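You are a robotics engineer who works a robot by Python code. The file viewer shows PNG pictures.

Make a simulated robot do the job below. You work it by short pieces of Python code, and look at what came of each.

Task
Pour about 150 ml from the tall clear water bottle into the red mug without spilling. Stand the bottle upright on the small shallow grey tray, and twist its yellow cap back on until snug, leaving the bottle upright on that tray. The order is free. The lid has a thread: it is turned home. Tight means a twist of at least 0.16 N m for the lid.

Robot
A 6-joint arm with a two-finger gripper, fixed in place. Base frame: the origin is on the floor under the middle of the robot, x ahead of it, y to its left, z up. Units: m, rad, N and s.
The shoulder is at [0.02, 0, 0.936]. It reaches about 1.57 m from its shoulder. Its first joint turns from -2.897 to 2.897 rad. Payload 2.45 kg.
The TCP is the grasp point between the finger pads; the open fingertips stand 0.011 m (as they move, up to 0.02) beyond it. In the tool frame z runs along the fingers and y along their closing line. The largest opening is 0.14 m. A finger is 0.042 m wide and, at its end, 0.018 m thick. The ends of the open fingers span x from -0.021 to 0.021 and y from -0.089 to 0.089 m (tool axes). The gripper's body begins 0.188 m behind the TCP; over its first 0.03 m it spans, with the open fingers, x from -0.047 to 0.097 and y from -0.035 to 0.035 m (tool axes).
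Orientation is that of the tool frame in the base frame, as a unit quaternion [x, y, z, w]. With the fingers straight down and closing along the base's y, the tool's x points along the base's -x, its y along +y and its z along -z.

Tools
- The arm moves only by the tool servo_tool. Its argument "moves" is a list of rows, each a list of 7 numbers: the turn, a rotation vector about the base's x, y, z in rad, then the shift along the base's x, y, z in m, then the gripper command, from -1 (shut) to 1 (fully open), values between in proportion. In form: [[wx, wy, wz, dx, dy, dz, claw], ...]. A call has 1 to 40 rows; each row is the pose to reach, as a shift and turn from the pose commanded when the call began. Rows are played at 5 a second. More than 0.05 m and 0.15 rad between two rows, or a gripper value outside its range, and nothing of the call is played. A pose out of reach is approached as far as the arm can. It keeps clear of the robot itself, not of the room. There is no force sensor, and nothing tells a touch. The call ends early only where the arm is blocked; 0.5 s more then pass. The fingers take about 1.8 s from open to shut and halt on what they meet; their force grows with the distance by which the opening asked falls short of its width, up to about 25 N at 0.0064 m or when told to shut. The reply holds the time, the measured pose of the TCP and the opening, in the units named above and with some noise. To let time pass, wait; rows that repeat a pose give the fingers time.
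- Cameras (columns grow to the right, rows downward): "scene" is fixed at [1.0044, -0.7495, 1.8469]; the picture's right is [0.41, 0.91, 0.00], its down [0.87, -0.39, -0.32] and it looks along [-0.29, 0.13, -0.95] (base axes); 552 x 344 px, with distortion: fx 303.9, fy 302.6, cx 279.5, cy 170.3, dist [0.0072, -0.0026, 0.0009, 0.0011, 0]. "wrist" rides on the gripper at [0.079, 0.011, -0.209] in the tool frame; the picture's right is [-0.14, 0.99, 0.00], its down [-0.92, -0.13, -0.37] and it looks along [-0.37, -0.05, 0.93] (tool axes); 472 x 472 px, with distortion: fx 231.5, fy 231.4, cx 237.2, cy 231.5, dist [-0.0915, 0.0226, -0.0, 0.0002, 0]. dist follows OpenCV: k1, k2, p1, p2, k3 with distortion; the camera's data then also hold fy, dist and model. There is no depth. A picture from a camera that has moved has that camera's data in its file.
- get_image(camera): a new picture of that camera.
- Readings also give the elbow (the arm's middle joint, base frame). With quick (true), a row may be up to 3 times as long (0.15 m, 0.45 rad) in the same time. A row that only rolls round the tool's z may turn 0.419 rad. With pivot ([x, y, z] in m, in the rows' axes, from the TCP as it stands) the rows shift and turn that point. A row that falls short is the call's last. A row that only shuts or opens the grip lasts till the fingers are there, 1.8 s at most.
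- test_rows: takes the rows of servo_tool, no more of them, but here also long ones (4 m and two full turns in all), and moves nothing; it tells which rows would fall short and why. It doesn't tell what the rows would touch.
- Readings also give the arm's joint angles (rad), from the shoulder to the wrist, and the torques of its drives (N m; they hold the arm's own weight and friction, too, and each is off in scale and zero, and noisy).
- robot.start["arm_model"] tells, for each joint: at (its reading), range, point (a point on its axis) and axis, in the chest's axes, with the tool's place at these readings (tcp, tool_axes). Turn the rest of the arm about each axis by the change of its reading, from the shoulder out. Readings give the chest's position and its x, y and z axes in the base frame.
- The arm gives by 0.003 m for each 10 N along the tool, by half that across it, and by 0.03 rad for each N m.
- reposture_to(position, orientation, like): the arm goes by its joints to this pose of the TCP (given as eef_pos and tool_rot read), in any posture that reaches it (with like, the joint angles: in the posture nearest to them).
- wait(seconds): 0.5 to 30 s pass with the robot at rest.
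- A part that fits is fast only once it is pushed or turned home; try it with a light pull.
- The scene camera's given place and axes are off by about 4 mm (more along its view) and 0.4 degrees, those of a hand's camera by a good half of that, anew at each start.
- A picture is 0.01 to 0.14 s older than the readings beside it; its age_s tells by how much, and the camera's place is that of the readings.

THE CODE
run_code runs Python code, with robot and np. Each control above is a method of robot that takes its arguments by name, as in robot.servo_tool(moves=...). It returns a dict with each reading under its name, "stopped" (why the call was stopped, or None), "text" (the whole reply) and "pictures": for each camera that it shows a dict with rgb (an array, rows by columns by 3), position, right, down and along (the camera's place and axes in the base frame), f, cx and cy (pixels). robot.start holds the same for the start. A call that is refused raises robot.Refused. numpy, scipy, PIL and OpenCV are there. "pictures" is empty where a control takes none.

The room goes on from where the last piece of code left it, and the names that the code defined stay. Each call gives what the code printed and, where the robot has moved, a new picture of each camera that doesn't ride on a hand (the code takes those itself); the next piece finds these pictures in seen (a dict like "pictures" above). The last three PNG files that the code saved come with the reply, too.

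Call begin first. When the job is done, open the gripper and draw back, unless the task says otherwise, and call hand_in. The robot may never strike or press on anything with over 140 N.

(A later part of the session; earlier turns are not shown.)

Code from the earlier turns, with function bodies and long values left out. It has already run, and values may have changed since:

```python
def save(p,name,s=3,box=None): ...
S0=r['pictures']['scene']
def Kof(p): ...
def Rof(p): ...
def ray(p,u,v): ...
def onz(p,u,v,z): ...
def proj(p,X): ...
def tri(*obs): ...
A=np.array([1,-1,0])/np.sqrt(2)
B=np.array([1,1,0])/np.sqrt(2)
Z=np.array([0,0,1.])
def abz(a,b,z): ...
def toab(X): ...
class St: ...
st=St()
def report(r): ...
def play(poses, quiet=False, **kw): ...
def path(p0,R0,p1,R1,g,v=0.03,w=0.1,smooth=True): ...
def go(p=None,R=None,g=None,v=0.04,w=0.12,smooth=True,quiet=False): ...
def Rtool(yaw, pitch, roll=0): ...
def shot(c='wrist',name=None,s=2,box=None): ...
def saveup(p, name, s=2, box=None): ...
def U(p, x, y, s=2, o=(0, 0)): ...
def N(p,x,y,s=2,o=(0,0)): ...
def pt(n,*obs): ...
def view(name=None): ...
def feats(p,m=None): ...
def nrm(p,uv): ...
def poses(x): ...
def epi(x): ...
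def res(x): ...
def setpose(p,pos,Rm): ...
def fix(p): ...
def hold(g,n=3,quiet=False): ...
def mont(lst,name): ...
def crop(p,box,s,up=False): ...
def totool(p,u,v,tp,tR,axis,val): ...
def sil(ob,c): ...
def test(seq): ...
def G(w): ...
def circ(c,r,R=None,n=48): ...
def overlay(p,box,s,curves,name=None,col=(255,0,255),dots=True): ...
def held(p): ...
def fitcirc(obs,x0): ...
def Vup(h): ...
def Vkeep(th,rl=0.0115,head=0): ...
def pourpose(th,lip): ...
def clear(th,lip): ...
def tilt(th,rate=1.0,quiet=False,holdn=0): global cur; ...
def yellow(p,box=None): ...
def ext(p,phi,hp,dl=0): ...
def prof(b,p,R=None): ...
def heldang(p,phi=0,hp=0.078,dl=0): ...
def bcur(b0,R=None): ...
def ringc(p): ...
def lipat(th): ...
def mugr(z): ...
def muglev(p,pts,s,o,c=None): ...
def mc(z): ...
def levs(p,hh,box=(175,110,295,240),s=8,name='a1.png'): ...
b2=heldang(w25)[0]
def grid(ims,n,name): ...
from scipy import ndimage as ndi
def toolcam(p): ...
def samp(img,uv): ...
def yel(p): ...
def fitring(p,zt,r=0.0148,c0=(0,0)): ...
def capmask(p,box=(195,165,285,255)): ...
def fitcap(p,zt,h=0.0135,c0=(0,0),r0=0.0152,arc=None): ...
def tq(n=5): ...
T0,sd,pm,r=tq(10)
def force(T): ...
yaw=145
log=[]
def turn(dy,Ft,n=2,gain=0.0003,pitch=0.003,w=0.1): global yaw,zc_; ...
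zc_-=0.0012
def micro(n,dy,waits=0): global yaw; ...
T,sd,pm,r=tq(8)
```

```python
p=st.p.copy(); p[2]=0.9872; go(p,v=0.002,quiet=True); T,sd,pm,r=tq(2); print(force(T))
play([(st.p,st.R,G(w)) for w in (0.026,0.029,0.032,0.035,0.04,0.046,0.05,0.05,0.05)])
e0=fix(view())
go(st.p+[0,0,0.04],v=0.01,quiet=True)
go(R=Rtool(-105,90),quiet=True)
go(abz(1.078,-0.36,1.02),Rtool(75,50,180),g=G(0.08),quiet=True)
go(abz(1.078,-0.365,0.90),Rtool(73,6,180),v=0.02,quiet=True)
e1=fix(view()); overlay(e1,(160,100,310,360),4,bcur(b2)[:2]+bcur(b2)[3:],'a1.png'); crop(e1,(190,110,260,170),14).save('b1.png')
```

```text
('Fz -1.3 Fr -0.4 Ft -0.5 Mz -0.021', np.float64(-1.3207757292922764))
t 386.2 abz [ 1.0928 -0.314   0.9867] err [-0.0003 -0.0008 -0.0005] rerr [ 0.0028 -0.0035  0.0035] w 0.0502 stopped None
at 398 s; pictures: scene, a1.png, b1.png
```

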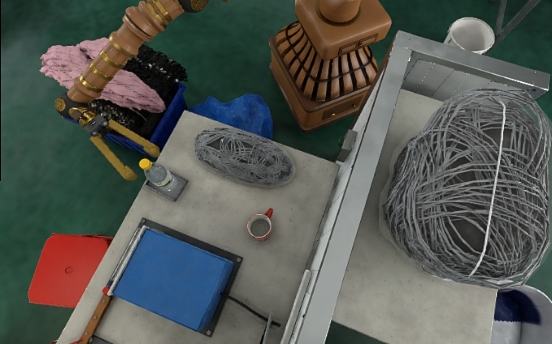

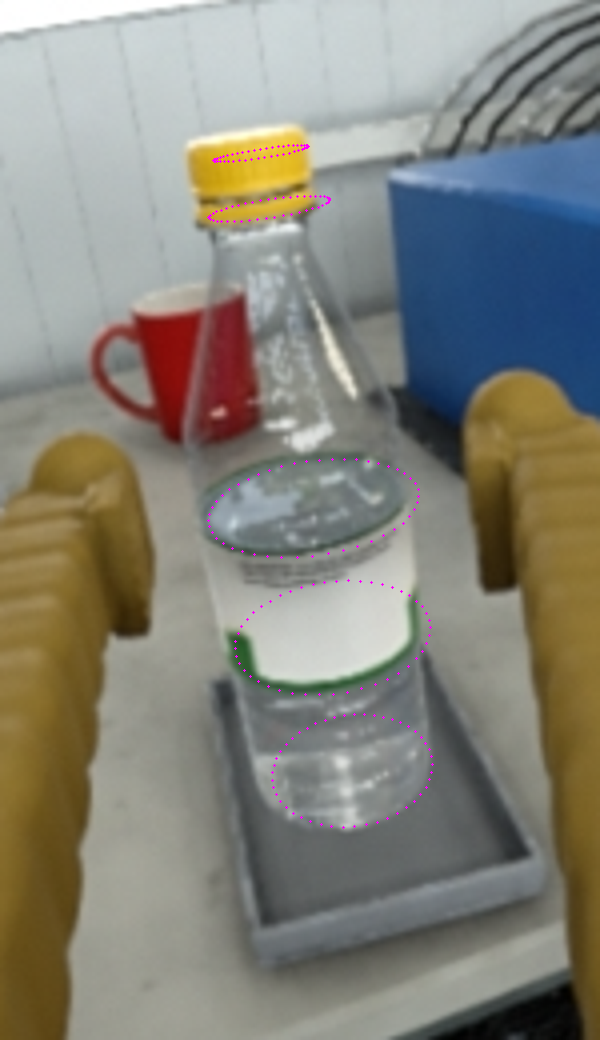

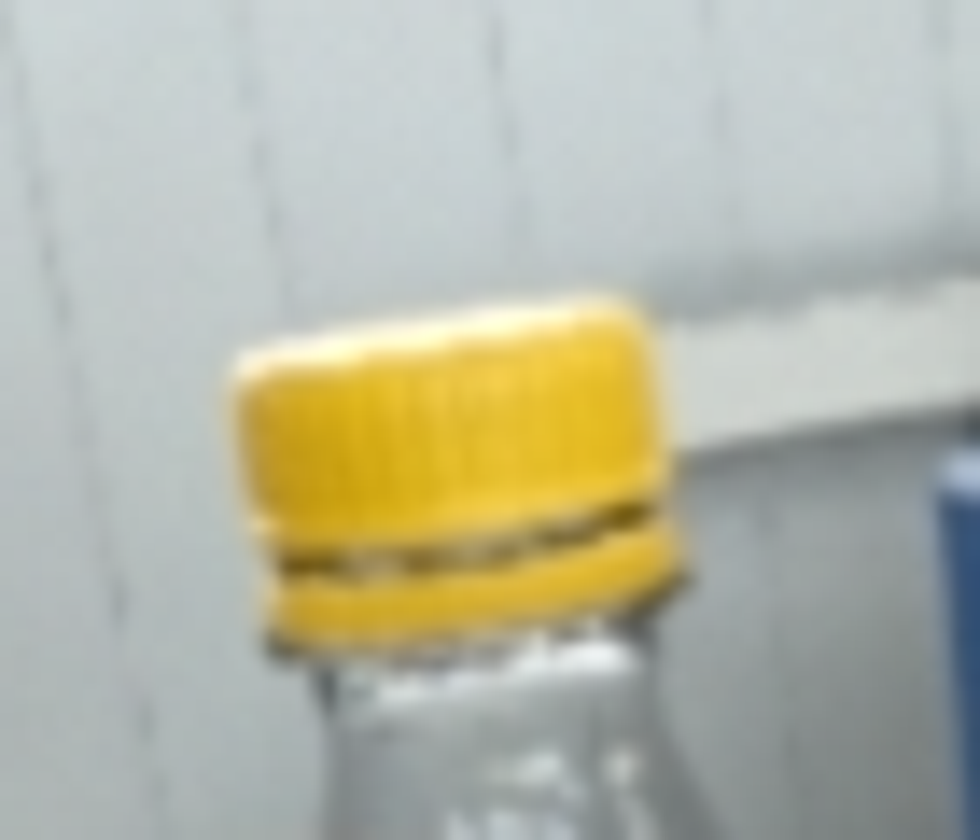

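```python
go(abz(1.078,-0.365,1.04),Rtool(75,30,180),v=0.03,quiet=True)
go(abz(1.0895,-0.3125,1.04),Rtool(-105,90),g=G(0.055),quiet=True)
hov=abz(1.0895,-0.3125,1.008)
def survey(yaws,hov):
    global SV
    rows=[];rhs=[];SV=[]
    for y in yaws:
        go(hov,Rtool(y,90),v=0.015,w=0.14,quiet=True); p=fix(view()); SV.append(p)
        x,e=fitcap(p,hov[2]-0.9805,h=0.017); print(y,x*1000,e*1000); Rm=p['cR'].inv().as_matrix()[:2]
        rows.append(np.c_[Rm@A,Rm@B,np.eye(2)]); rhs.append(x[:2])
    x=np.linalg.lstsq(np.vstack(rows),np.concatenate(rhs),rcond=None)[0]; print(x*1000,(np.vstack(rows)@x-np.concatenate(rhs))*1000)
    return hov+abz(x[0],x[1],0)
CT=survey((-105,-30,55,145),hov); print(toab(CT))
grid([crop(p,(195,160,285,250),5) for p in SV],2,'a1.png')
```

```text
-105 [-0.7044 -0.0407 15.6609] 0.3818406230728197
-30 [ 0.3382 -0.0757 15.2357] 0.3213576863717201
55 [-0.2629  0.811  15.3819] 0.25170278889781394
145 [-1.1359 -0.514  15.3567] 0.24416557381421536
[-0.4701  0.3032 -0.4893  0.0263] [ 0.3864 -0.4655 -0.2687  0.1296 -0.2052 -0.2257  0.0875  0.5615]
[ 1.089  -0.3122  1.008 ]
at 417 s; pictures: scene, a1.png
```

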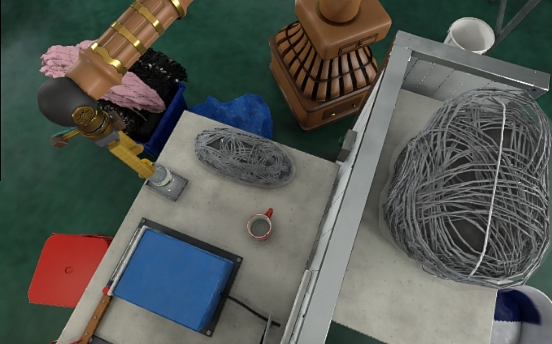

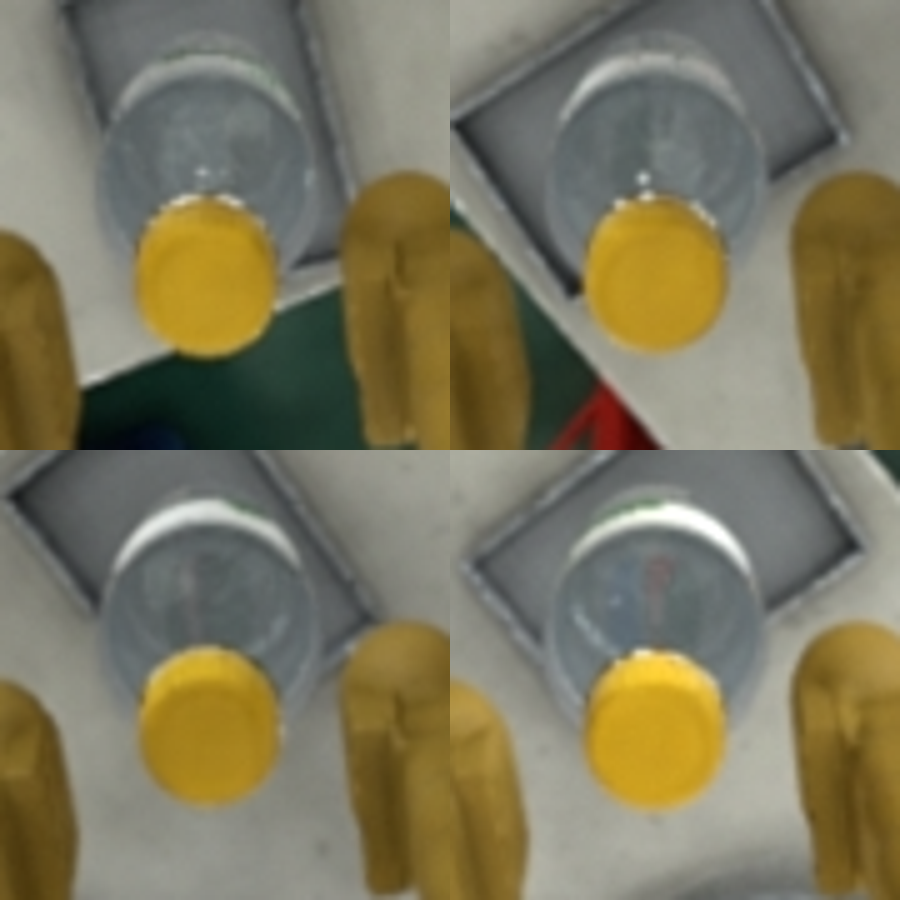

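```python
yaw=145
p=CT.copy(); p[2]=0.9855; go(p,g=G(0.045),v=0.006,quiet=True)
T0,sd,pm,r=tq(12); print(T0,pm-st.p)
RAD=np.array([CT[0]-0.02,CT[1],0]); RAD/=np.linalg.norm(RAD); LEFT=np.cross(Z,RAD)
def F4(T):
    d=np.array(T)-T0
    J=np.array([[1.115,-0.055],[0.555,0.345],[0,0.32]]); w=np.array([1/0.4,1/0.2,1/0.06]); s=np.linalg.lstsq(J*w[:,None],d[[1,3,5]]*w,rcond=None)[0]
    return np.array([s[0],s[1],d[4]/0.32,d[6]])
play([(st.p,st.R,G(w)) for w in (0.04,0.036,0.033,0.030,0.027,0.024,0.02,0.015,0.015,0.015)])
def meas(n=3,tag=''):
    T,sd,pm,r=tq(n); f=F4(T); print(tag,'yaw',yaw,'cmd',toab(st.p),'z %.4f'%pm[2],'F',np.round(f,3),'j1 %.2f'%(T[0]-T0[0]),'w',r['width']); return f
f=meas(4)
def adjust(f,Ft,gl=0.00015,maxdz=0.002):
    return st.p+RAD*np.clip(f[1]*gl,-0.0006,0.0006)-LEFT*np.clip(f[2]*gl,-0.0006,0.0006)-Z*np.clip((Ft-f[0])*0.00033,-maxdz,maxdz)
for i in range(6):
    go(adjust(f,25),quiet=True); f=meas(3)
g0=fix(shot()); gs0=fix(shot('scene')); crop(g0,(195,160,285,260),9).save('a1.png')
```

```text
[ -2.1517 -86.6408   0.755  -22.3758   0.7475  -0.0067  -0.16  ] [ 0.      0.0008 -0.0004]
t 426.7 abz [ 1.0888 -0.3117  0.9851] err [ 0.0002  0.0005 -0.0004] rerr [ 0.0056  0.0005 -0.0047] w 0.0318 stopped None
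 yaw 145 cmd [ 1.089  -0.3122  0.9855] z 0.9851 F [ 1.279  0.055 -0.461 -0.085] j1 0.62 w 0.0318
 yaw 145 cmd [ 1.0891 -0.3121  0.9835] z 0.9850 F [ 3.231 -0.382 -0.68  -0.083] j1 0.68 w 0.0318
 yaw 145 cmd [ 1.089  -0.312   0.9815] z 0.9850 F [ 7.391 -0.415 -0.586  0.073] j1 0.93 w 0.0318
 yaw 145 cmd [ 1.089  -0.3119  0.9795] z 0.9850 F [13.353 -1.19  -0.586  0.083] j1 0.82 w 0.0318
 yaw 145 cmd [ 1.0889 -0.3118  0.9775] z 0.9851 F [18.12   0.079  0.904  0.017] j1 -1.31 w 0.0318
 yaw 145 cmd [ 1.0888 -0.3119  0.9755] z 0.9851 F [22.197 -0.07  -1.044  0.077] j1 1.54 w 0.0318
 yaw 145 cmd [ 1.0889 -0.3118  0.9746] z 0.9851 F [22.526 -1.559 -0.492  0.057] j1 1.21 w 0.0318
at 440 s; pictures: scene, a1.png
```

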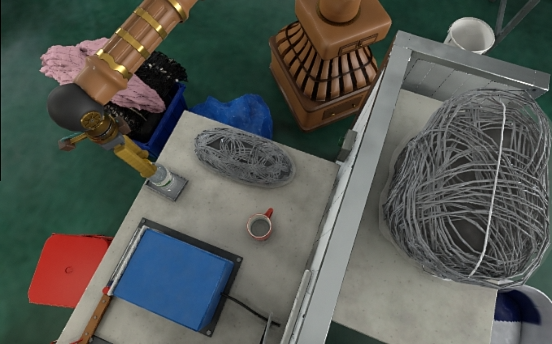

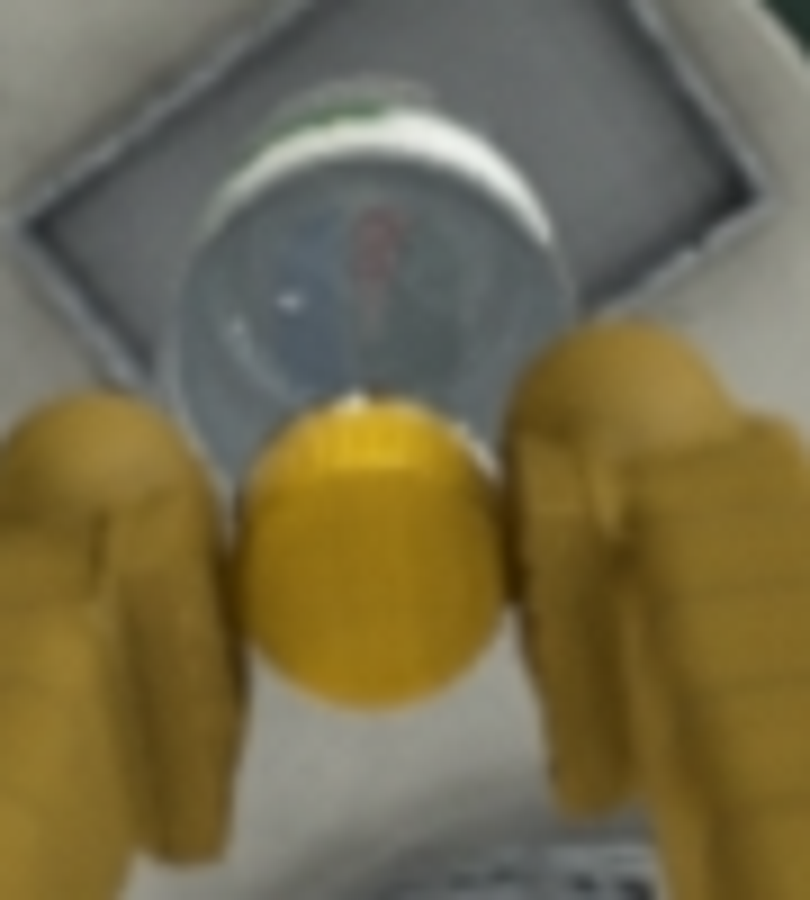

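```python
log=[(yaw,gs0,g0)]
go(adjust(f,28,gl=0.0001),quiet=True); f=meas(3)
def step(dy,Ft,n=4,w=0.03):
    global yaw,f
    yaw-=dy
    go(adjust(f,Ft,gl=0.0001,maxdz=0.001),Rtool(yaw,90),w=w,quiet=True); m0=st.last['joint torques'][6]-T0[6]
    f=meas(n,'first %.2f'%m0); log.append((yaw,fix(shot('scene')),fix(shot())))
for i in range(5):
    step(6,28)
    if f[3]>0.3: break
grid([crop(s,(135,150,195,205),5.5) for y,s,w in log[-6:]],3,'a1.png'); grid([crop(w,(205,160,270,245),5) for y,s,w in log[-6:]],3,'b1.png')
```

```text
yaw 145 cmd [ 1.0887 -0.3117  0.9728] z 0.9851 F [26.27  -1.138  1.07   0.057] j1 -0.51 w 0.0318
first 0.10 yaw 139 cmd [ 1.0886 -0.3117  0.9722] z 0.9848 F [27.951  0.153 -0.789  0.152] j1 0.63 w 0.0309
first 0.08 yaw 133 cmd [ 1.0886 -0.3117  0.9722] z 0.9830 F [28.022 -1.565 -0.578  0.11 ] j1 0.41 w 0.0315
first 0.03 yaw 127 cmd [ 1.0885 -0.3116  0.9722] z 0.9828 F [25.812 -0.607  1.867  0.092] j1 -1.54 w 0.0315
first -0.28 yaw 121 cmd [ 1.0884 -0.3117  0.9715] z 0.9843 F [28.082  1.673  0.336  0.13 ] j1 -0.47 w 0.0315
first -0.04 yaw 115 cmd [ 1.0885 -0.3118  0.9715] z 0.9828 F [25.928 -0.682 -1.602  0.095] j1 1.61 w 0.0315
at 459 s; pictures: scene, a1.png, b1.png
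```

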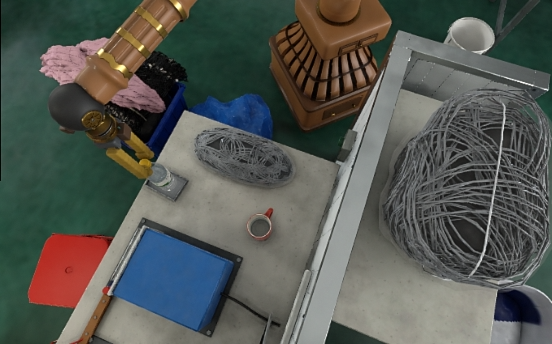

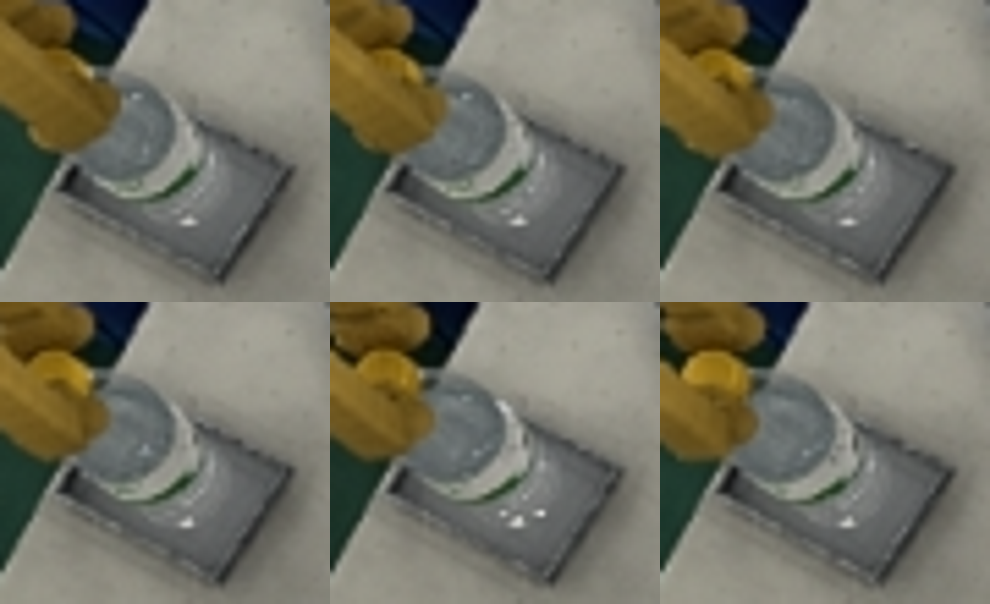

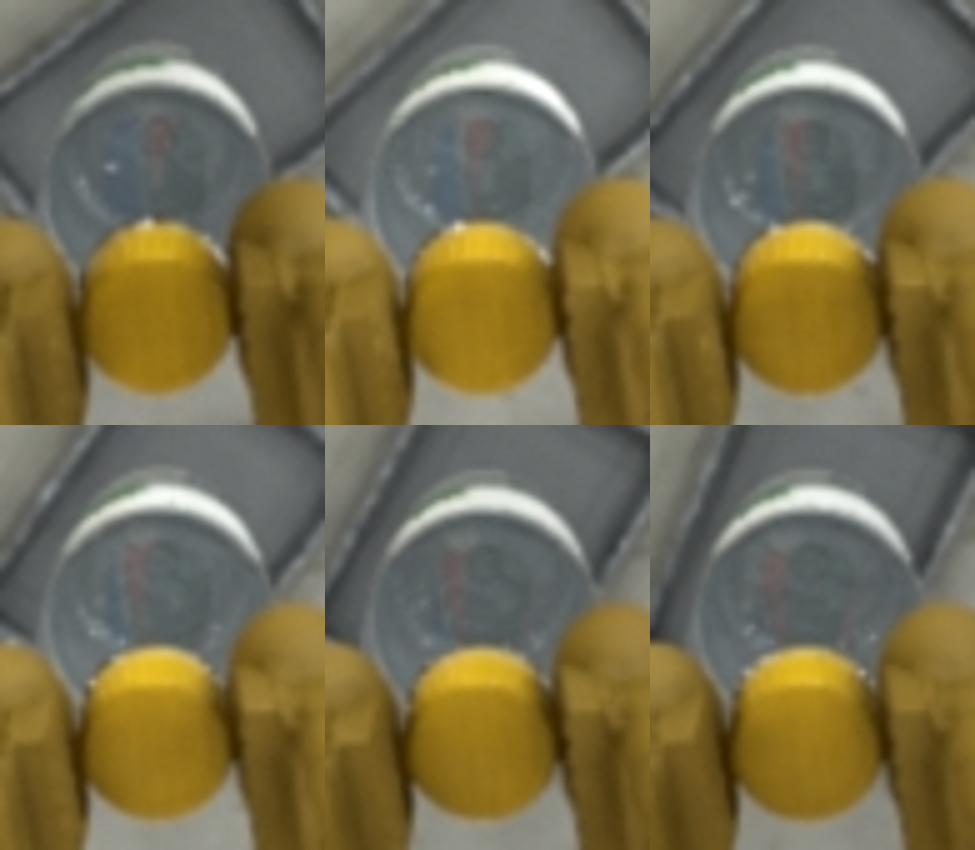

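```python
def slow(dy,rows,p=None,n=8,show=True):
    global yaw,f
    p=st.p.copy() if p is None else p
    ps=[(st.p+(p-st.p)*min(1,3*i/rows),Rtool(yaw-dy*i/rows,90),st.g) for i in range(1,rows+1)]; yaw-=dy
    r=play(ps,quiet=True); T=[r['joint torques']]; q=[r['joint angles'][6]]; zz=[]
    for i in range(n):
        r=robot.wait(seconds=0.5); T.append(r['joint torques']); q.append(r['joint angles'][6]); zz.append(r['eef_pos'][2])
    T=np.array(T); f=F4(T[1:].mean(0))
    print('yaw %.1f'%yaw,'Mz',np.round(T[:,6]-T0[6],2),'F',np.round(f,3),'lag %.4f'%(np.mean(q[1:])-(-2.826+np.radians(145-yaw))),'z %.4f'%np.mean(zz),'w',r['width'])
    log.append((yaw,fix(shot('scene')),fix(shot())))
for i in range(3): slow(2,14,adjust(f,29,gl=0.0001,maxdz=0.001))
for i in range(4): slow(0.4,3,n=5)
```

```text
yaw 113.0 Mz [0.09 0.07 0.1  0.01 0.02 0.08 0.   0.03 0.02] F [21.53   0.746 -0.004  0.041] lag -0.0053 z 0.9811 w 0.0315
yaw 111.0 Mz [0.04 0.14 0.09 0.14 0.14 0.04 0.06 0.01 0.06] F [21.317 -1.174 -0.055  0.085] lag -0.0058 z 0.9787 w 0.0315
yaw 109.0 Mz [ 0.14  0.15  0.1   0.05  0.01  0.05  0.1  -0.01  0.02] F [21.469 -0.031 -0.07   0.059] lag -0.0041 z 0.9786 w 0.0315
yaw 108.6 Mz [0.08 0.16 0.04 0.04 0.   0.08] F [21.594  1.31  -1.392  0.064] lag 0.0007 z 0.9783 w 0.0315
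yaw 108.2 Mz [ 0.01  0.04  0.01 -0.01  0.05  0.03] F [19.245 -1.38  -0.142  0.024] lag -0.0053 z 0.9783 w 0.0315
yaw 107.8 Mz [ 0.21  0.09  0.05  0.11  0.13 -0.06] F [20.257  1.242  0.12   0.064] lag -0.0045 z 0.9783 w 0.0315
yaw 107.4 Mz [ 0.13 -0.14 -0.08 -0.04  0.   -0.03] F [12.166  0.434  1.12  -0.058] lag -0.0012 z 0.9736 w 0.0288
at 494 s; pictures: scene
```

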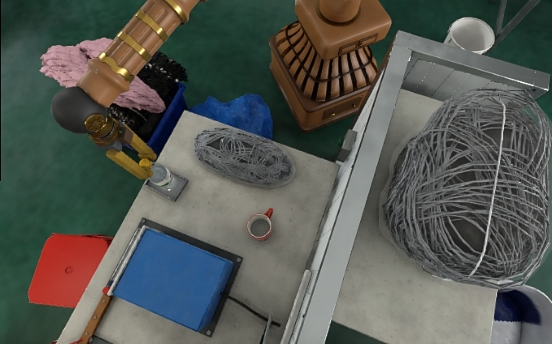

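```python
f=meas(4)
grid([crop(w,(200,160,280,260),4) for y,s,w in [log[0],log[5],log[6],log[8],log[-2],log[-1]]],3,'b1.png')
crop(log[-1][1],(120,135,200,205),12).save('a1.png')
```

```text
yaw 107.39999999999998 cmd [ 1.0885 -0.3116  0.9685] z 0.9728 F [11.164  0.403  1.18  -0.013] j1 -1.06 w 0.0288
at 496 s; pictures: scene, b1.png, a1.png
```

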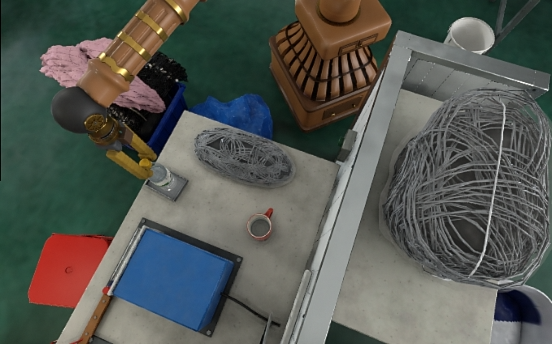

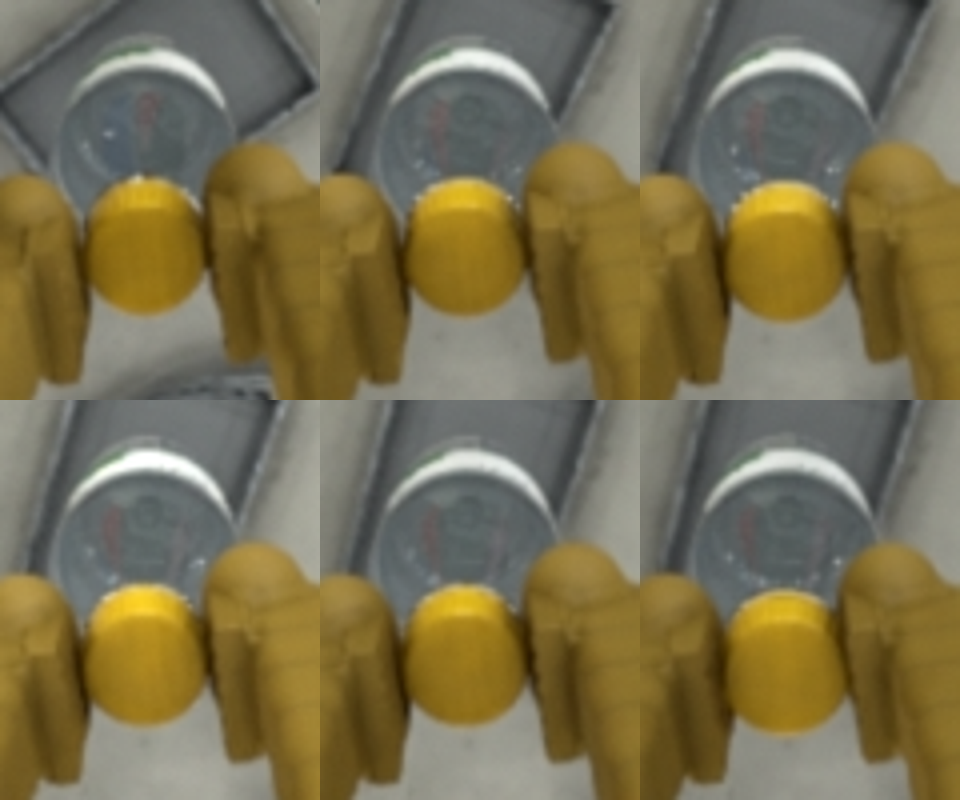

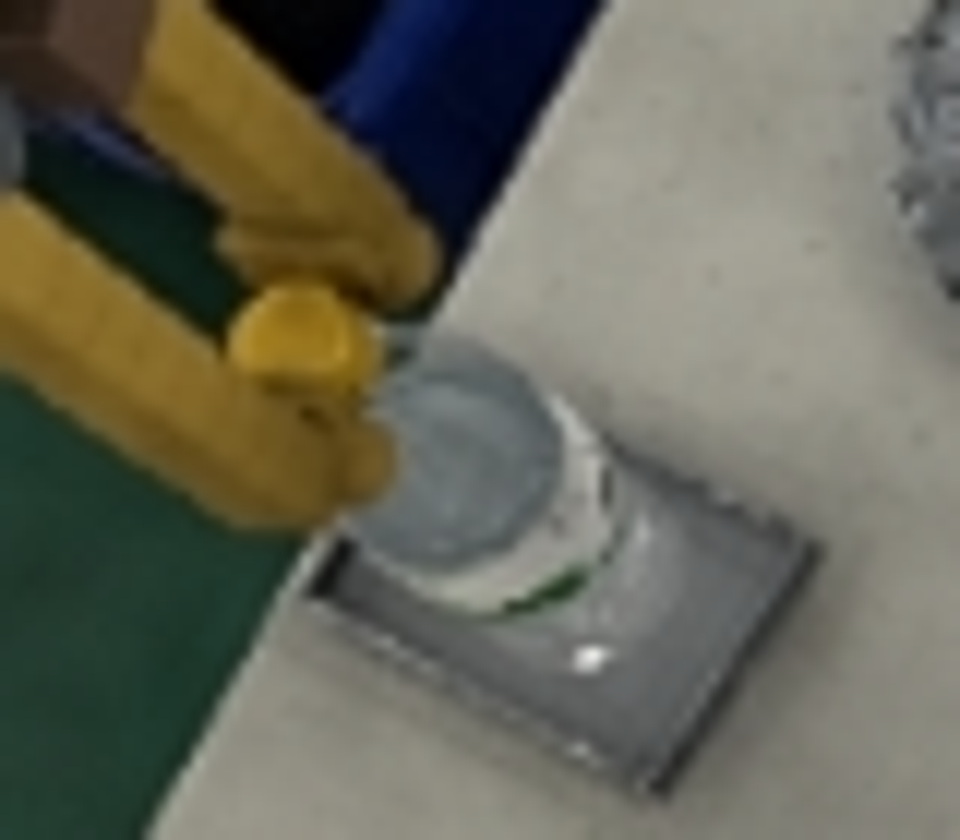

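```python
p=st.p.copy(); p[2]=0.9728; go(p,v=0.002,quiet=True); f=meas(2)
play([(st.p,st.R,G(w)) for w in (0.024,0.028,0.032,0.036,0.04,0.046,0.05,0.05,0.05)],quiet=True)
p=st.p.copy(); p[2]=1.008
go(p,v=0.01,quiet=True)
CT=survey((107,17,-73,35,145),p); print(toab(CT)); yaw=145
p=CT.copy(); p[2]=0.971; go(p,g=G(0.045),v=0.006,quiet=True)
T0,sd,pm,r=tq(12); print(T0,pm-st.p)
play([(st.p,st.R,G(w)) for w in (0.04,0.036,0.033,0.030,0.027,0.024,0.02,0.01,0.0,0.0)])
f=meas(4)
g0=fix(shot()); gs0=fix(shot('scene')); crop(g0,(195,160,285,260),9).save('a1.png')
```

```text
yaw 107.39999999999998 cmd [ 1.0885 -0.3116  0.9728] z 0.9728 F [ 1.629  0.914  0.383 -0.03 ] j1 -0.20 w 0.0288
107 [ 0.7677  1.2735 15.2767] 0.20069937449021943
17 [ 0.1405 -1.2734 15.3208] 0.24121498550647053
-73 [-1.9678 -0.743  15.2389] 0.3048384548361054
35 [ 0.3937  0.2302 15.4238] 0.24150345214872798
145 [ 0.737   0.7463 15.4013] 0.19851408017940053
[-0.2473 -1.2629 -0.3967  0.2171] [-0.0289 -0.4507  0.0686  0.3551  0.4357  0.3544  0.1366 -0.9058 -0.6119  0.647 ]
[ 1.0882 -0.3129  1.008 ]
[ -2.0567 -86.8517   0.7783 -22.32     0.7533  -0.0125  -0.1908] [ 0.0004 -0.0002  0.0003]
t 534.3 abz [ 1.0887 -0.3129  0.971 ] err [ 0.0003 -0.0004  0.    ] rerr [ 0.0056  0.0005 -0.0017] w 0.029 stopped None
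 yaw 145 cmd [ 1.0882 -0.3129  0.971 ] z 0.9710 F [-1.826  0.126  0.021  0.011] j1 -0.01 w 0.029
at 536 s; pictures: scene, a1.png
```

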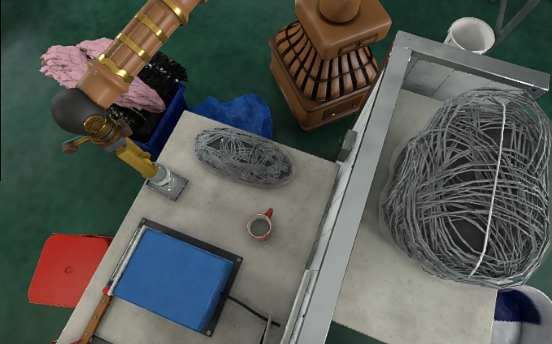

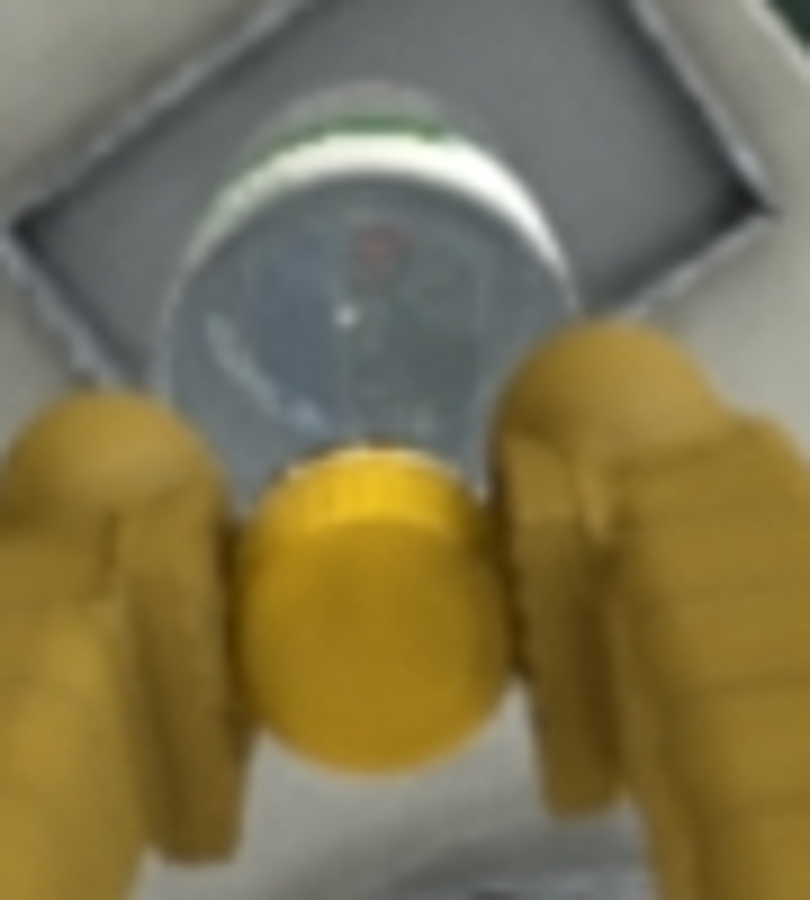

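```python
def meas(n=3,tag=''):
    global zm
    T,sd,pm,r=tq(n); f=F4(T); zm=pm[2]; print(tag,'yaw %.1f'%yaw,'cmd',toab(st.p),'z %.4f'%pm[2],'F',np.round(f,3),'j1 %.2f'%(T[0]-T0[0]),'w',r['width']); return f
for i in range(9):
    go(adjust(f,40,gl=0.0001,maxdz=0.0025),quiet=True); f=meas(3)
    if zm<0.9675 or f[0]>38: break
g1=fix(shot()); mont([crop(p,(205,160,275,260),7) for p in (g0,g1)],'a1.png')
```

```text
yaw 145.0 cmd [ 1.0882 -0.3129  0.9685] z 0.9709 F [ 2.552 -0.148 -0.135  0.011] j1 0.19 w 0.029
 yaw 145.0 cmd [ 1.0882 -0.3129  0.966 ] z 0.9707 F [ 8.673  0.03  -0.604 -0.009] j1 0.64 w 0.029
 yaw 145.0 cmd [ 1.0882 -0.3128  0.9635] z 0.9703 F [12.987  1.125 -1.49   0.001] j1 0.84 w 0.029
 yaw 145.0 cmd [ 1.0884 -0.3127  0.961 ] z 0.9702 F [17.471  0.179 -0.573 -0.066] j1 0.31 w 0.029
 yaw 145.0 cmd [ 1.0884 -0.3127  0.9585] z 0.9702 F [23.251  1.056 -1.302  0.027] j1 0.64 w 0.029
 yaw 145.0 cmd [ 1.0886 -0.3126  0.956 ] z 0.9700 F [27.608  1.374 -1.26   0.024] j1 0.95 w 0.029
 yaw 145.0 cmd [ 1.0887 -0.3125  0.9535] z 0.9696 F [34.285  0.511  0.729  0.054] j1 -1.55 w 0.029
 yaw 145.0 cmd [ 1.0888 -0.3126  0.9516] z 0.9692 F [36.728  0.573  1.604  0.021] j1 -1.69 w 0.029
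 yaw 145.0 cmd [ 1.0888 -0.3127  0.9505] z 0.9691 F [38.463 -1.443  0.448  0.001] j1 -0.56 w 0.029
at 553 s; pictures: scene, a1.png
```

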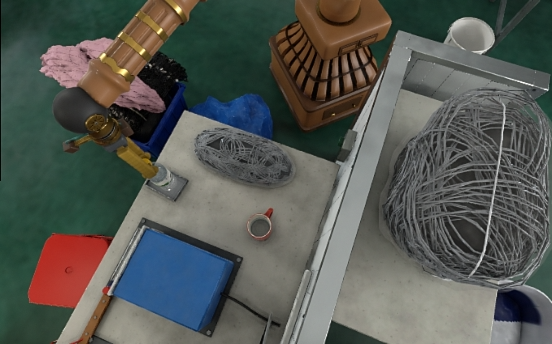

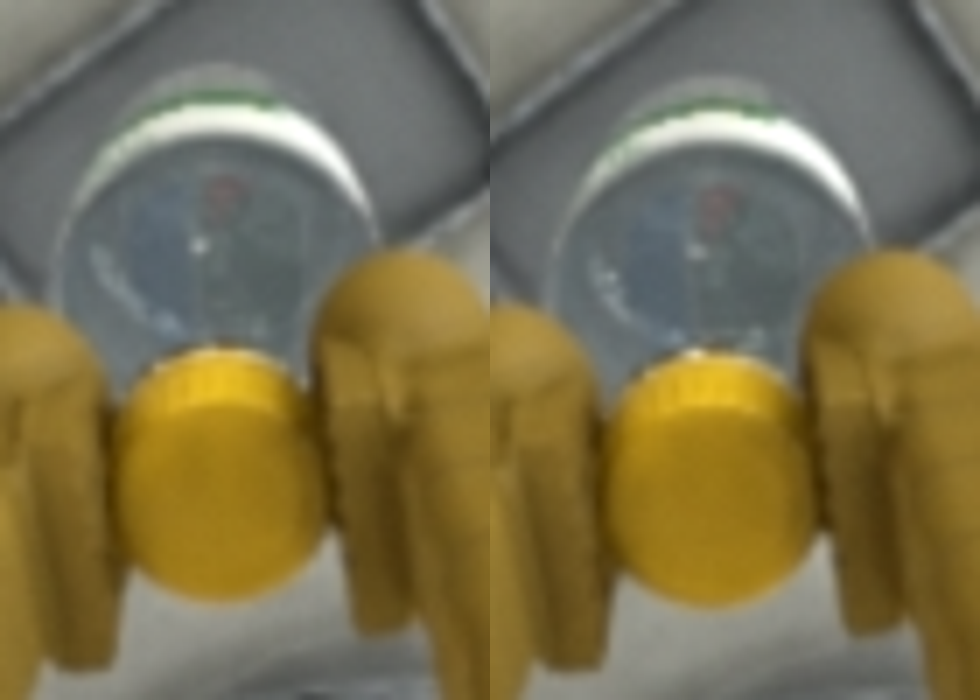

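```python
log=[(yaw,fix(shot('scene')),g1)]
def patch(p):
    # angle of the green patch's right end round the bottle, in the tool frame
    tc=toolcam(p); zt=p['tp'][2]-(0.7644+0.068); an=np.radians(np.arange(-80,80,0.5))
    X=np.c_[0.0323*np.cos(an)-0.0004,0.0323*np.sin(an),0*an+zt]; uv=proj(tc,X); im=p['rgb'].astype(float)
    g=np.mean([samp(im[...,1]-im[...,0],uv+[0,d]) for d in (-1,0,1)],0); return np.degrees(an),g
for i in range(6):
    yaw-=5
    go(adjust(f,38,gl=0.00008,maxdz=0.0007),Rtool(yaw,90),w=0.02,quiet=True); m0=st.last['joint torques'][6]-T0[6]
    f=meas(5,'first %.2f'%m0); log.append((yaw,fix(shot('scene')),fix(shot())))
    if f[3]>0.27 or zm<0.965: break
grid([crop(s,(135,150,195,205),4) for y,s,w in log[-8:]],4,'a1.png'); grid([crop(w,(207,165,267,255),4) for y,s,w in log[-8:]],4,'b1.png')
```

```text
first 0.07 yaw 140.0 cmd [ 1.0887 -0.3127  0.9507] z 0.9682 F [34.563 -0.674  1.565  0.141] j1 -1.51 w 0.029
first 0.26 yaw 135.0 cmd [ 1.0886 -0.3128  0.95  ] z 0.9668 F [34.337 -1.462 -0.323  0.159] j1 1.06 w 0.0286
first 0.27 yaw 130.0 cmd [ 1.0885 -0.3128  0.9493] z 0.9664 F [35.998  0.617  0.29   0.217] j1 -0.41 w 0.0286
first 0.23 yaw 125.0 cmd [ 1.0885 -0.3128  0.9486] z 0.9665 F [34.197 -0.27   1.39   0.243] j1 -1.02 w 0.0289
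first 0.28 yaw 120.0 cmd [ 1.0884 -0.3129  0.9479] z 0.9659 F [35.948 -1.416  0.152  0.213] j1 0.15 w 0.0289
first 0.10 yaw 115.0 cmd [ 1.0883 -0.3129  0.9472] z 0.9644 F [34.064  1.123 -0.91   0.157] j1 1.21 w 0.0289
at 578 s; pictures: scene, a1.png, b1.png
```

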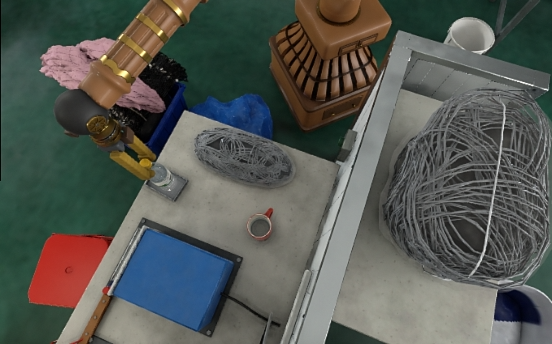

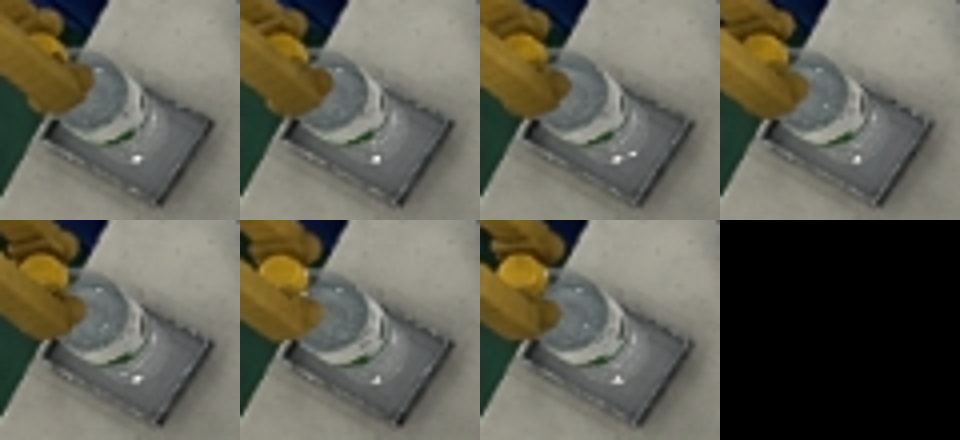

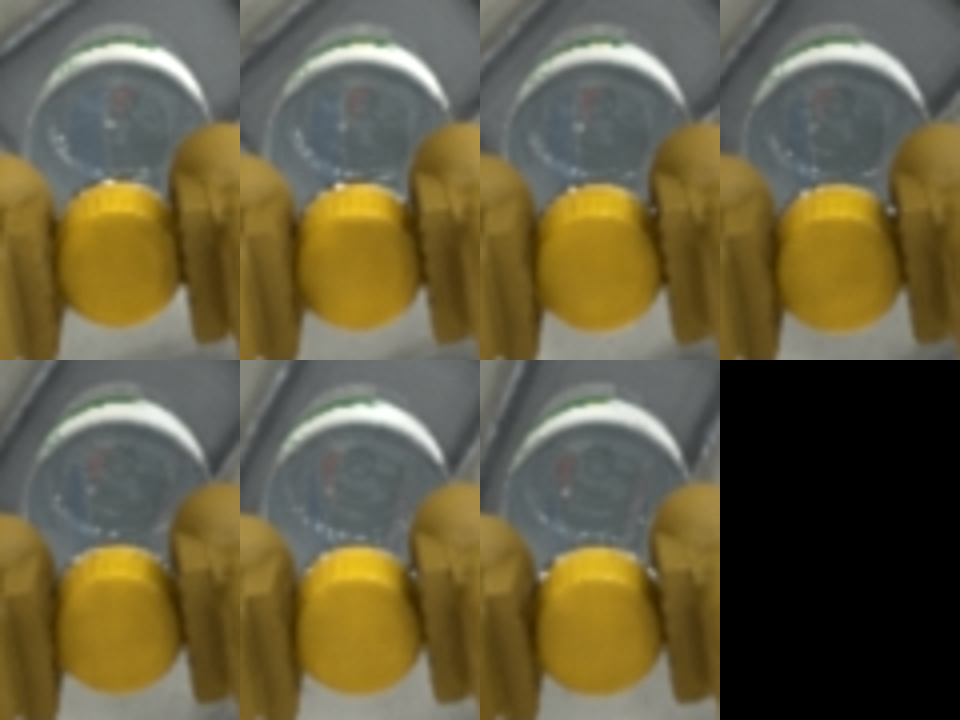

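```python
def edge(p):
    an,g=patch(p); g=ndi.gaussian_filter1d(g,3); i=np.argmax(g); base=np.median(g[an>an[i]+25]) if (an>an[i]+25).any() else 0
    th=(g[i]+base)/2; j=i
    while j<len(g)-1 and g[j]>th: j+=1
    return an[j]
print([(y,edge(w)) for y,s,w in log])
p=st.p.copy(); p[2]=0.9655; go(p,v=0.003,quiet=True); f=meas(2)
play([(st.p,st.R,G(w)) for w in (0.02,0.024,0.028,0.032,0.036,0.04,0.046,0.05,0.05,0.05)],quiet=True)
p=st.p.copy(); p[2]=1.008; go(p,v=0.01,quiet=True)
CT=survey((115,25,-65,35,150),p); print(toab(CT)); yaw=150
p=CT.copy(); p[2]=0.972; go(p,g=G(0.045),v=0.006,quiet=True)
T0,sd,pm,r=tq(16); print(T0,pm-st.p)
play([(st.p,st.R,G(w)) for w in (0.04,0.036,0.033,0.030,0.027,0.024,0.02,0.01,0.0,0.0)])
f=meas(3)
for i in range(8):
    go(adjust(f,39,gl=0.0001,maxdz=0.004),quiet=True); f=meas(2)
    if zm<0.968 or f[0]>37: break
log=[(yaw,fix(shot('scene')),fix(shot()))]
for i in range(5):
    yaw-=4
    go(adjust(f,39,gl=0.00008,maxdz=0.001),Rtool(yaw,90),w=0.02,quiet=True); m0=st.last['joint torques'][6]-T0[6]
    f=meas(6,'first %.2f'%m0); log.append((yaw,fix(shot('scene')),fix(shot())))
    if f[3]>0.3 or zm<0.965: break
print([(y,edge(w)) for y,s,w in log])
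grid([crop(w,(207,165,267,255),5) for y,s,w in log],3,'b1.png')
```

```text
[(145, np.float64(36.5)), (140, np.float64(33.5)), (135, np.float64(28.0)), (130, np.float64(24.5)), (125, np.float64(20.0)), (120, np.float64(24.000000000000004)), (115, np.float64(18.0))]
 yaw 115.0 cmd [ 1.0883 -0.3129  0.9655] z 0.9659 F [-3.625  0.004  0.146 -0.014] j1 -0.35 w 0.0289
115 [-2.1869  0.4321 15.3851] 0.21007695537776241
25 [ 1.0134  2.8301 15.2978] 0.2504868039723876
-65 [ 1.1338 -0.5892 15.6558] 0.4703236507839443
35 [ 0.4688  2.6269 15.2089] 0.1850500343445922
150 [-2.2417 -0.8065 15.3129] 0.2146785988755929
[-1.5528  1.6124 -0.1469  0.1569] [-0.0776  0.4506 -0.4344 -0.5556  0.8369  0.0203 -0.2686 -0.2586 -0.0562  0.3433]
[ 1.0868 -0.3113  1.008 ]
[ -2.105  -86.675    0.79   -22.3887   0.7412  -0.0137  -0.1837] [ 0.0014  0.0016 -0.0013]
t 619.9 abz [ 1.088  -0.3117  0.9709] err [ 0.0005 -0.0011 -0.0011] rerr [0.0052 0.0035 0.002 ] w 0.0284 stopped None
 yaw 150.0 cmd [ 1.0868 -0.3113  0.972 ] z 0.9709 F [-1.598 -0.142  0.09   0.024] j1 0.01 w 0.0284
 yaw 150.0 cmd [ 1.0868 -0.3113  0.968 ] z 0.9707 F [ 6.627 -0.531 -0.098  0.014] j1 -0.04 w 0.0284
 yaw 150.0 cmd [ 1.0867 -0.3113  0.964 ] z 0.9708 F [13.523  0.464  1.59   0.079] j1 -2.04 w 0.0284
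 yaw 150.0 cmd [ 1.0867 -0.3114  0.96  ] z 0.9708 F [21.448 -1.137  1.184 -0.016] j1 -0.33 w 0.0284
 yaw 150.0 cmd [ 1.0866 -0.3115  0.956 ] z 0.9707 F [29.887 -2.226  0.121 -0.086] j1 0.84 w 0.0284
 yaw 150.0 cmd [ 1.0864 -0.3115  0.953 ] z 0.9705 F [35.352 -2.75   0.152 -0.036] j1 0.48 w 0.0284
 yaw 150.0 cmd [ 1.0861 -0.3114  0.9518] z 0.9704 F [37.004 -2.008 -1.02  -0.006] j1 1.32 w 0.0284
first 0.27 yaw 146.0 cmd [ 1.086  -0.3113  0.9511] z 0.9692 F [35.308  0.193 -0.025  0.15 ] j1 0.74 w 0.0288
first 0.00 yaw 142.0 cmd [ 1.086  -0.3113  0.9501] z 0.9679 F [36.792  0.614  0.72   0.14 ] j1 -0.25 w 0.0288
first 0.25 yaw 138.0 cmd [ 1.086  -0.3113  0.9494] z 0.9663 F [35.118  0.622  0.47   0.104] j1 -0.16 w 0.0288
first 0.20 yaw 134.0 cmd [ 1.086  -0.3114  0.9484] z 0.9670 F [37.118  0.343 -0.936  0.152] j1 1.23 w 0.0288
first 0.23 yaw 130.0 cmd [ 1.0861 -0.3113  0.9478] z 0.9653 F [34.877  0.184 -0.061  0.127] j1 0.30 w 0.0288
[(150, np.float64(52.50000000000001)), (146, np.float64(50.5)), (142, np.float64(49.5)), (138, np.float64(45.5)), (134, np.float64(45.5)), (130, np.float64(44.0))]
at 652 s; pictures: scene, b1.png
```

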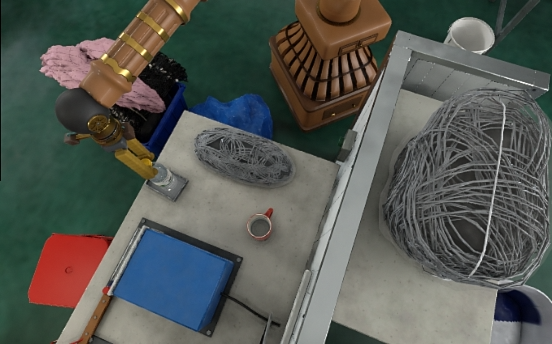

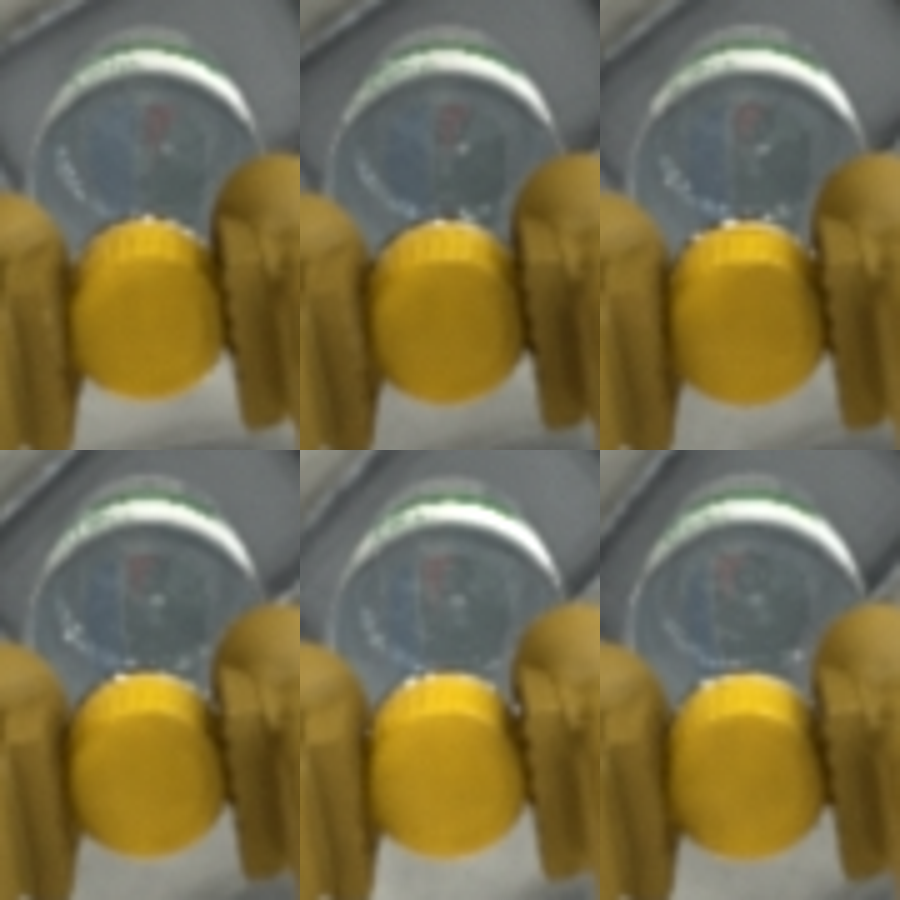

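```python
p=st.p.copy(); p[2]=0.9652; go(p,v=0.003,quiet=True); f=meas(2)
play([(st.p,st.R,G(w)) for w in (0.02,0.024,0.028,0.032,0.036,0.04,0.046,0.055,0.065,0.07,0.07)],quiet=True)
p=st.p.copy(); p[2]=1.05; go(p,v=0.012,quiet=True)
go(R=Rtool(20,90),quiet=True); e2=fix(view())
go(R=Rtool(-105,90),g=G(0.1),quiet=True)
go(abz(1.072,-0.375,1.04),Rtool(75,45,180),quiet=True)
go(abz(1.072,-0.38,0.90),Rtool(73,6,180),v=0.02,quiet=True)
e3=fix(view()); crop(e3,(150,100,320,370),4).save('a1.png'); mont([crop(e1,(195,125,255,175),8),crop(e3,(195,125,255,175),8)],'b1.png'); crop(e2,(170,130,310,270),6).save('c1.png')
```

```text
yaw 130.0 cmd [ 1.0861 -0.3113  0.9652] z 0.9655 F [ 3.137  1.006 -1.098  0.019] j1 0.99 w 0.0288
at 678 s; pictures: scene, a1.png, b1.png, c1.png
```

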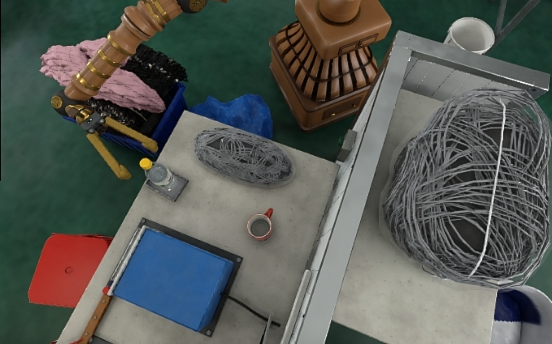

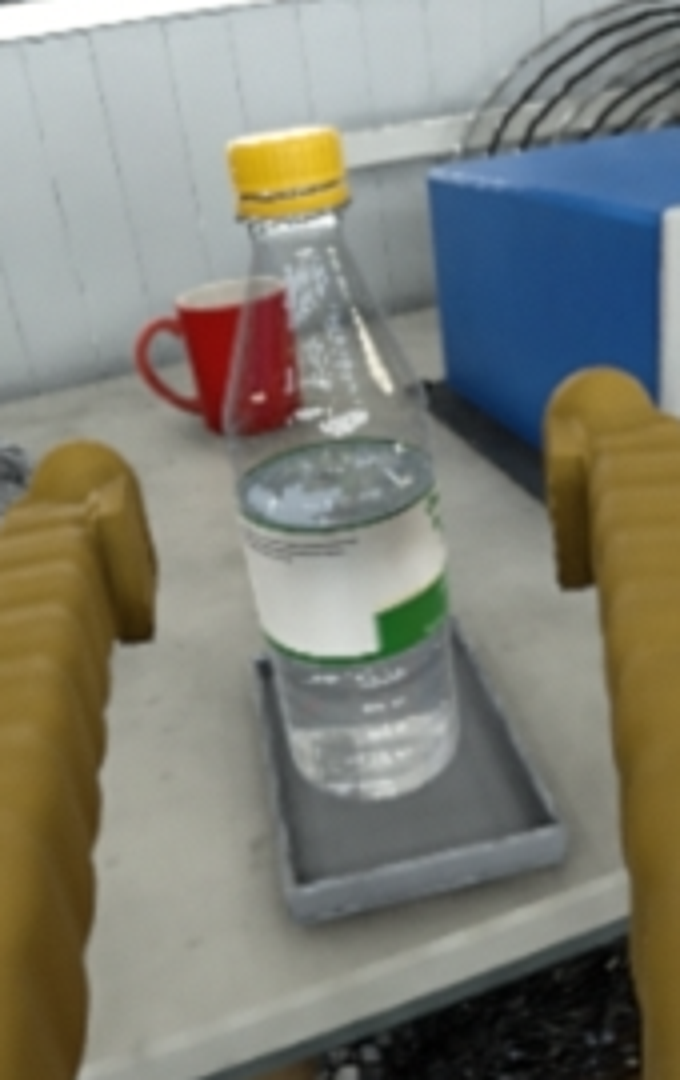

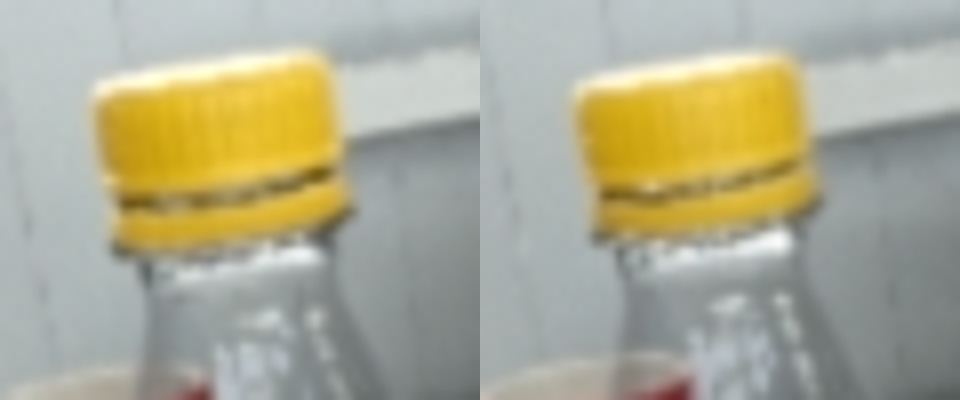

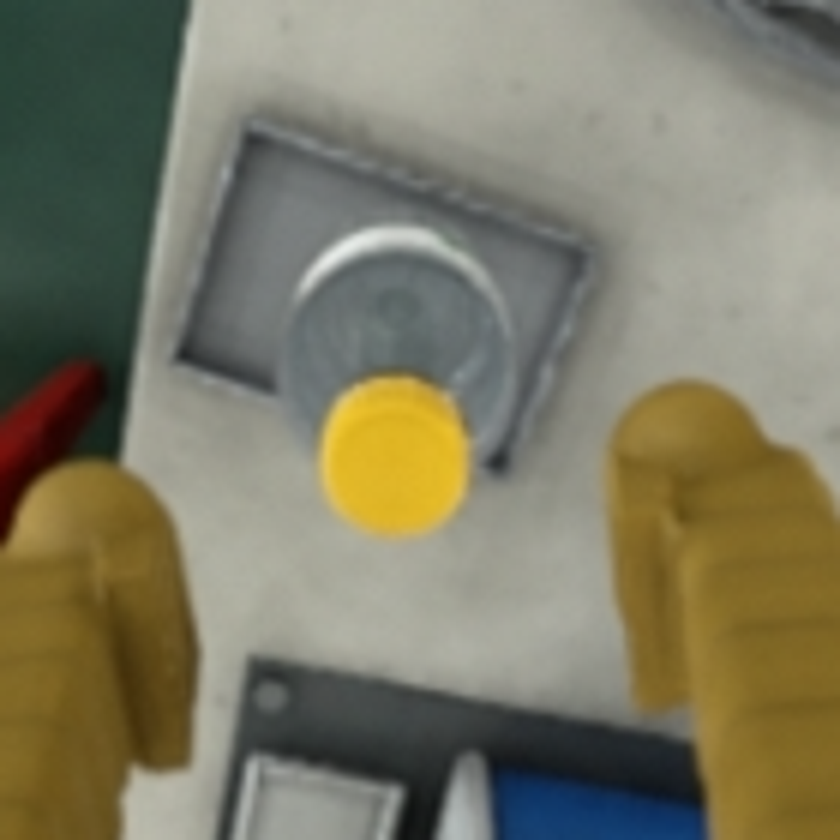

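```python
go(abz(1.04,-0.46,0.95),v=0.02,quiet=True)
go(abz(1.0,-0.44,1.18),Rtool(73,30,180),g=1.0,v=0.03,quiet=True)
go(abz(0.85,-0.2,1.28),Rtool(-90,90),quiet=True)
r=robot.wait(seconds=2); print(r['text'])
sE=shot('scene'); mont([crop(S0,(110,90,350,344),2.1),crop(sE,(110,90,350,344),2.1)],'a1.png')
```

```text
time: 688.4
eef_pos: [0.4616, -0.7441, 1.2782]
tool_rot: [0.924, 0.382, 0.001, 0.001]
width: 0.1392
joint angles: [1.037, 0.393, 0.0, 1.201, 0.002, 1.545, 1.325]
joint torques: [-2.37, -56.91, 0.41, -22.07, 0.87, 0.11, -0.13]
elbow: [0.1799, -0.2672, 1.5647]
chest position: [-0.0011, -0.0009, 0.9359]
chest axes: [[1.0, 0.0003, -0.0001], [-0.0003, 1.0, 0.0001], [0.0001, -0.0001, 1.0]]
at 688 s; pictures: scene, a1.png
```

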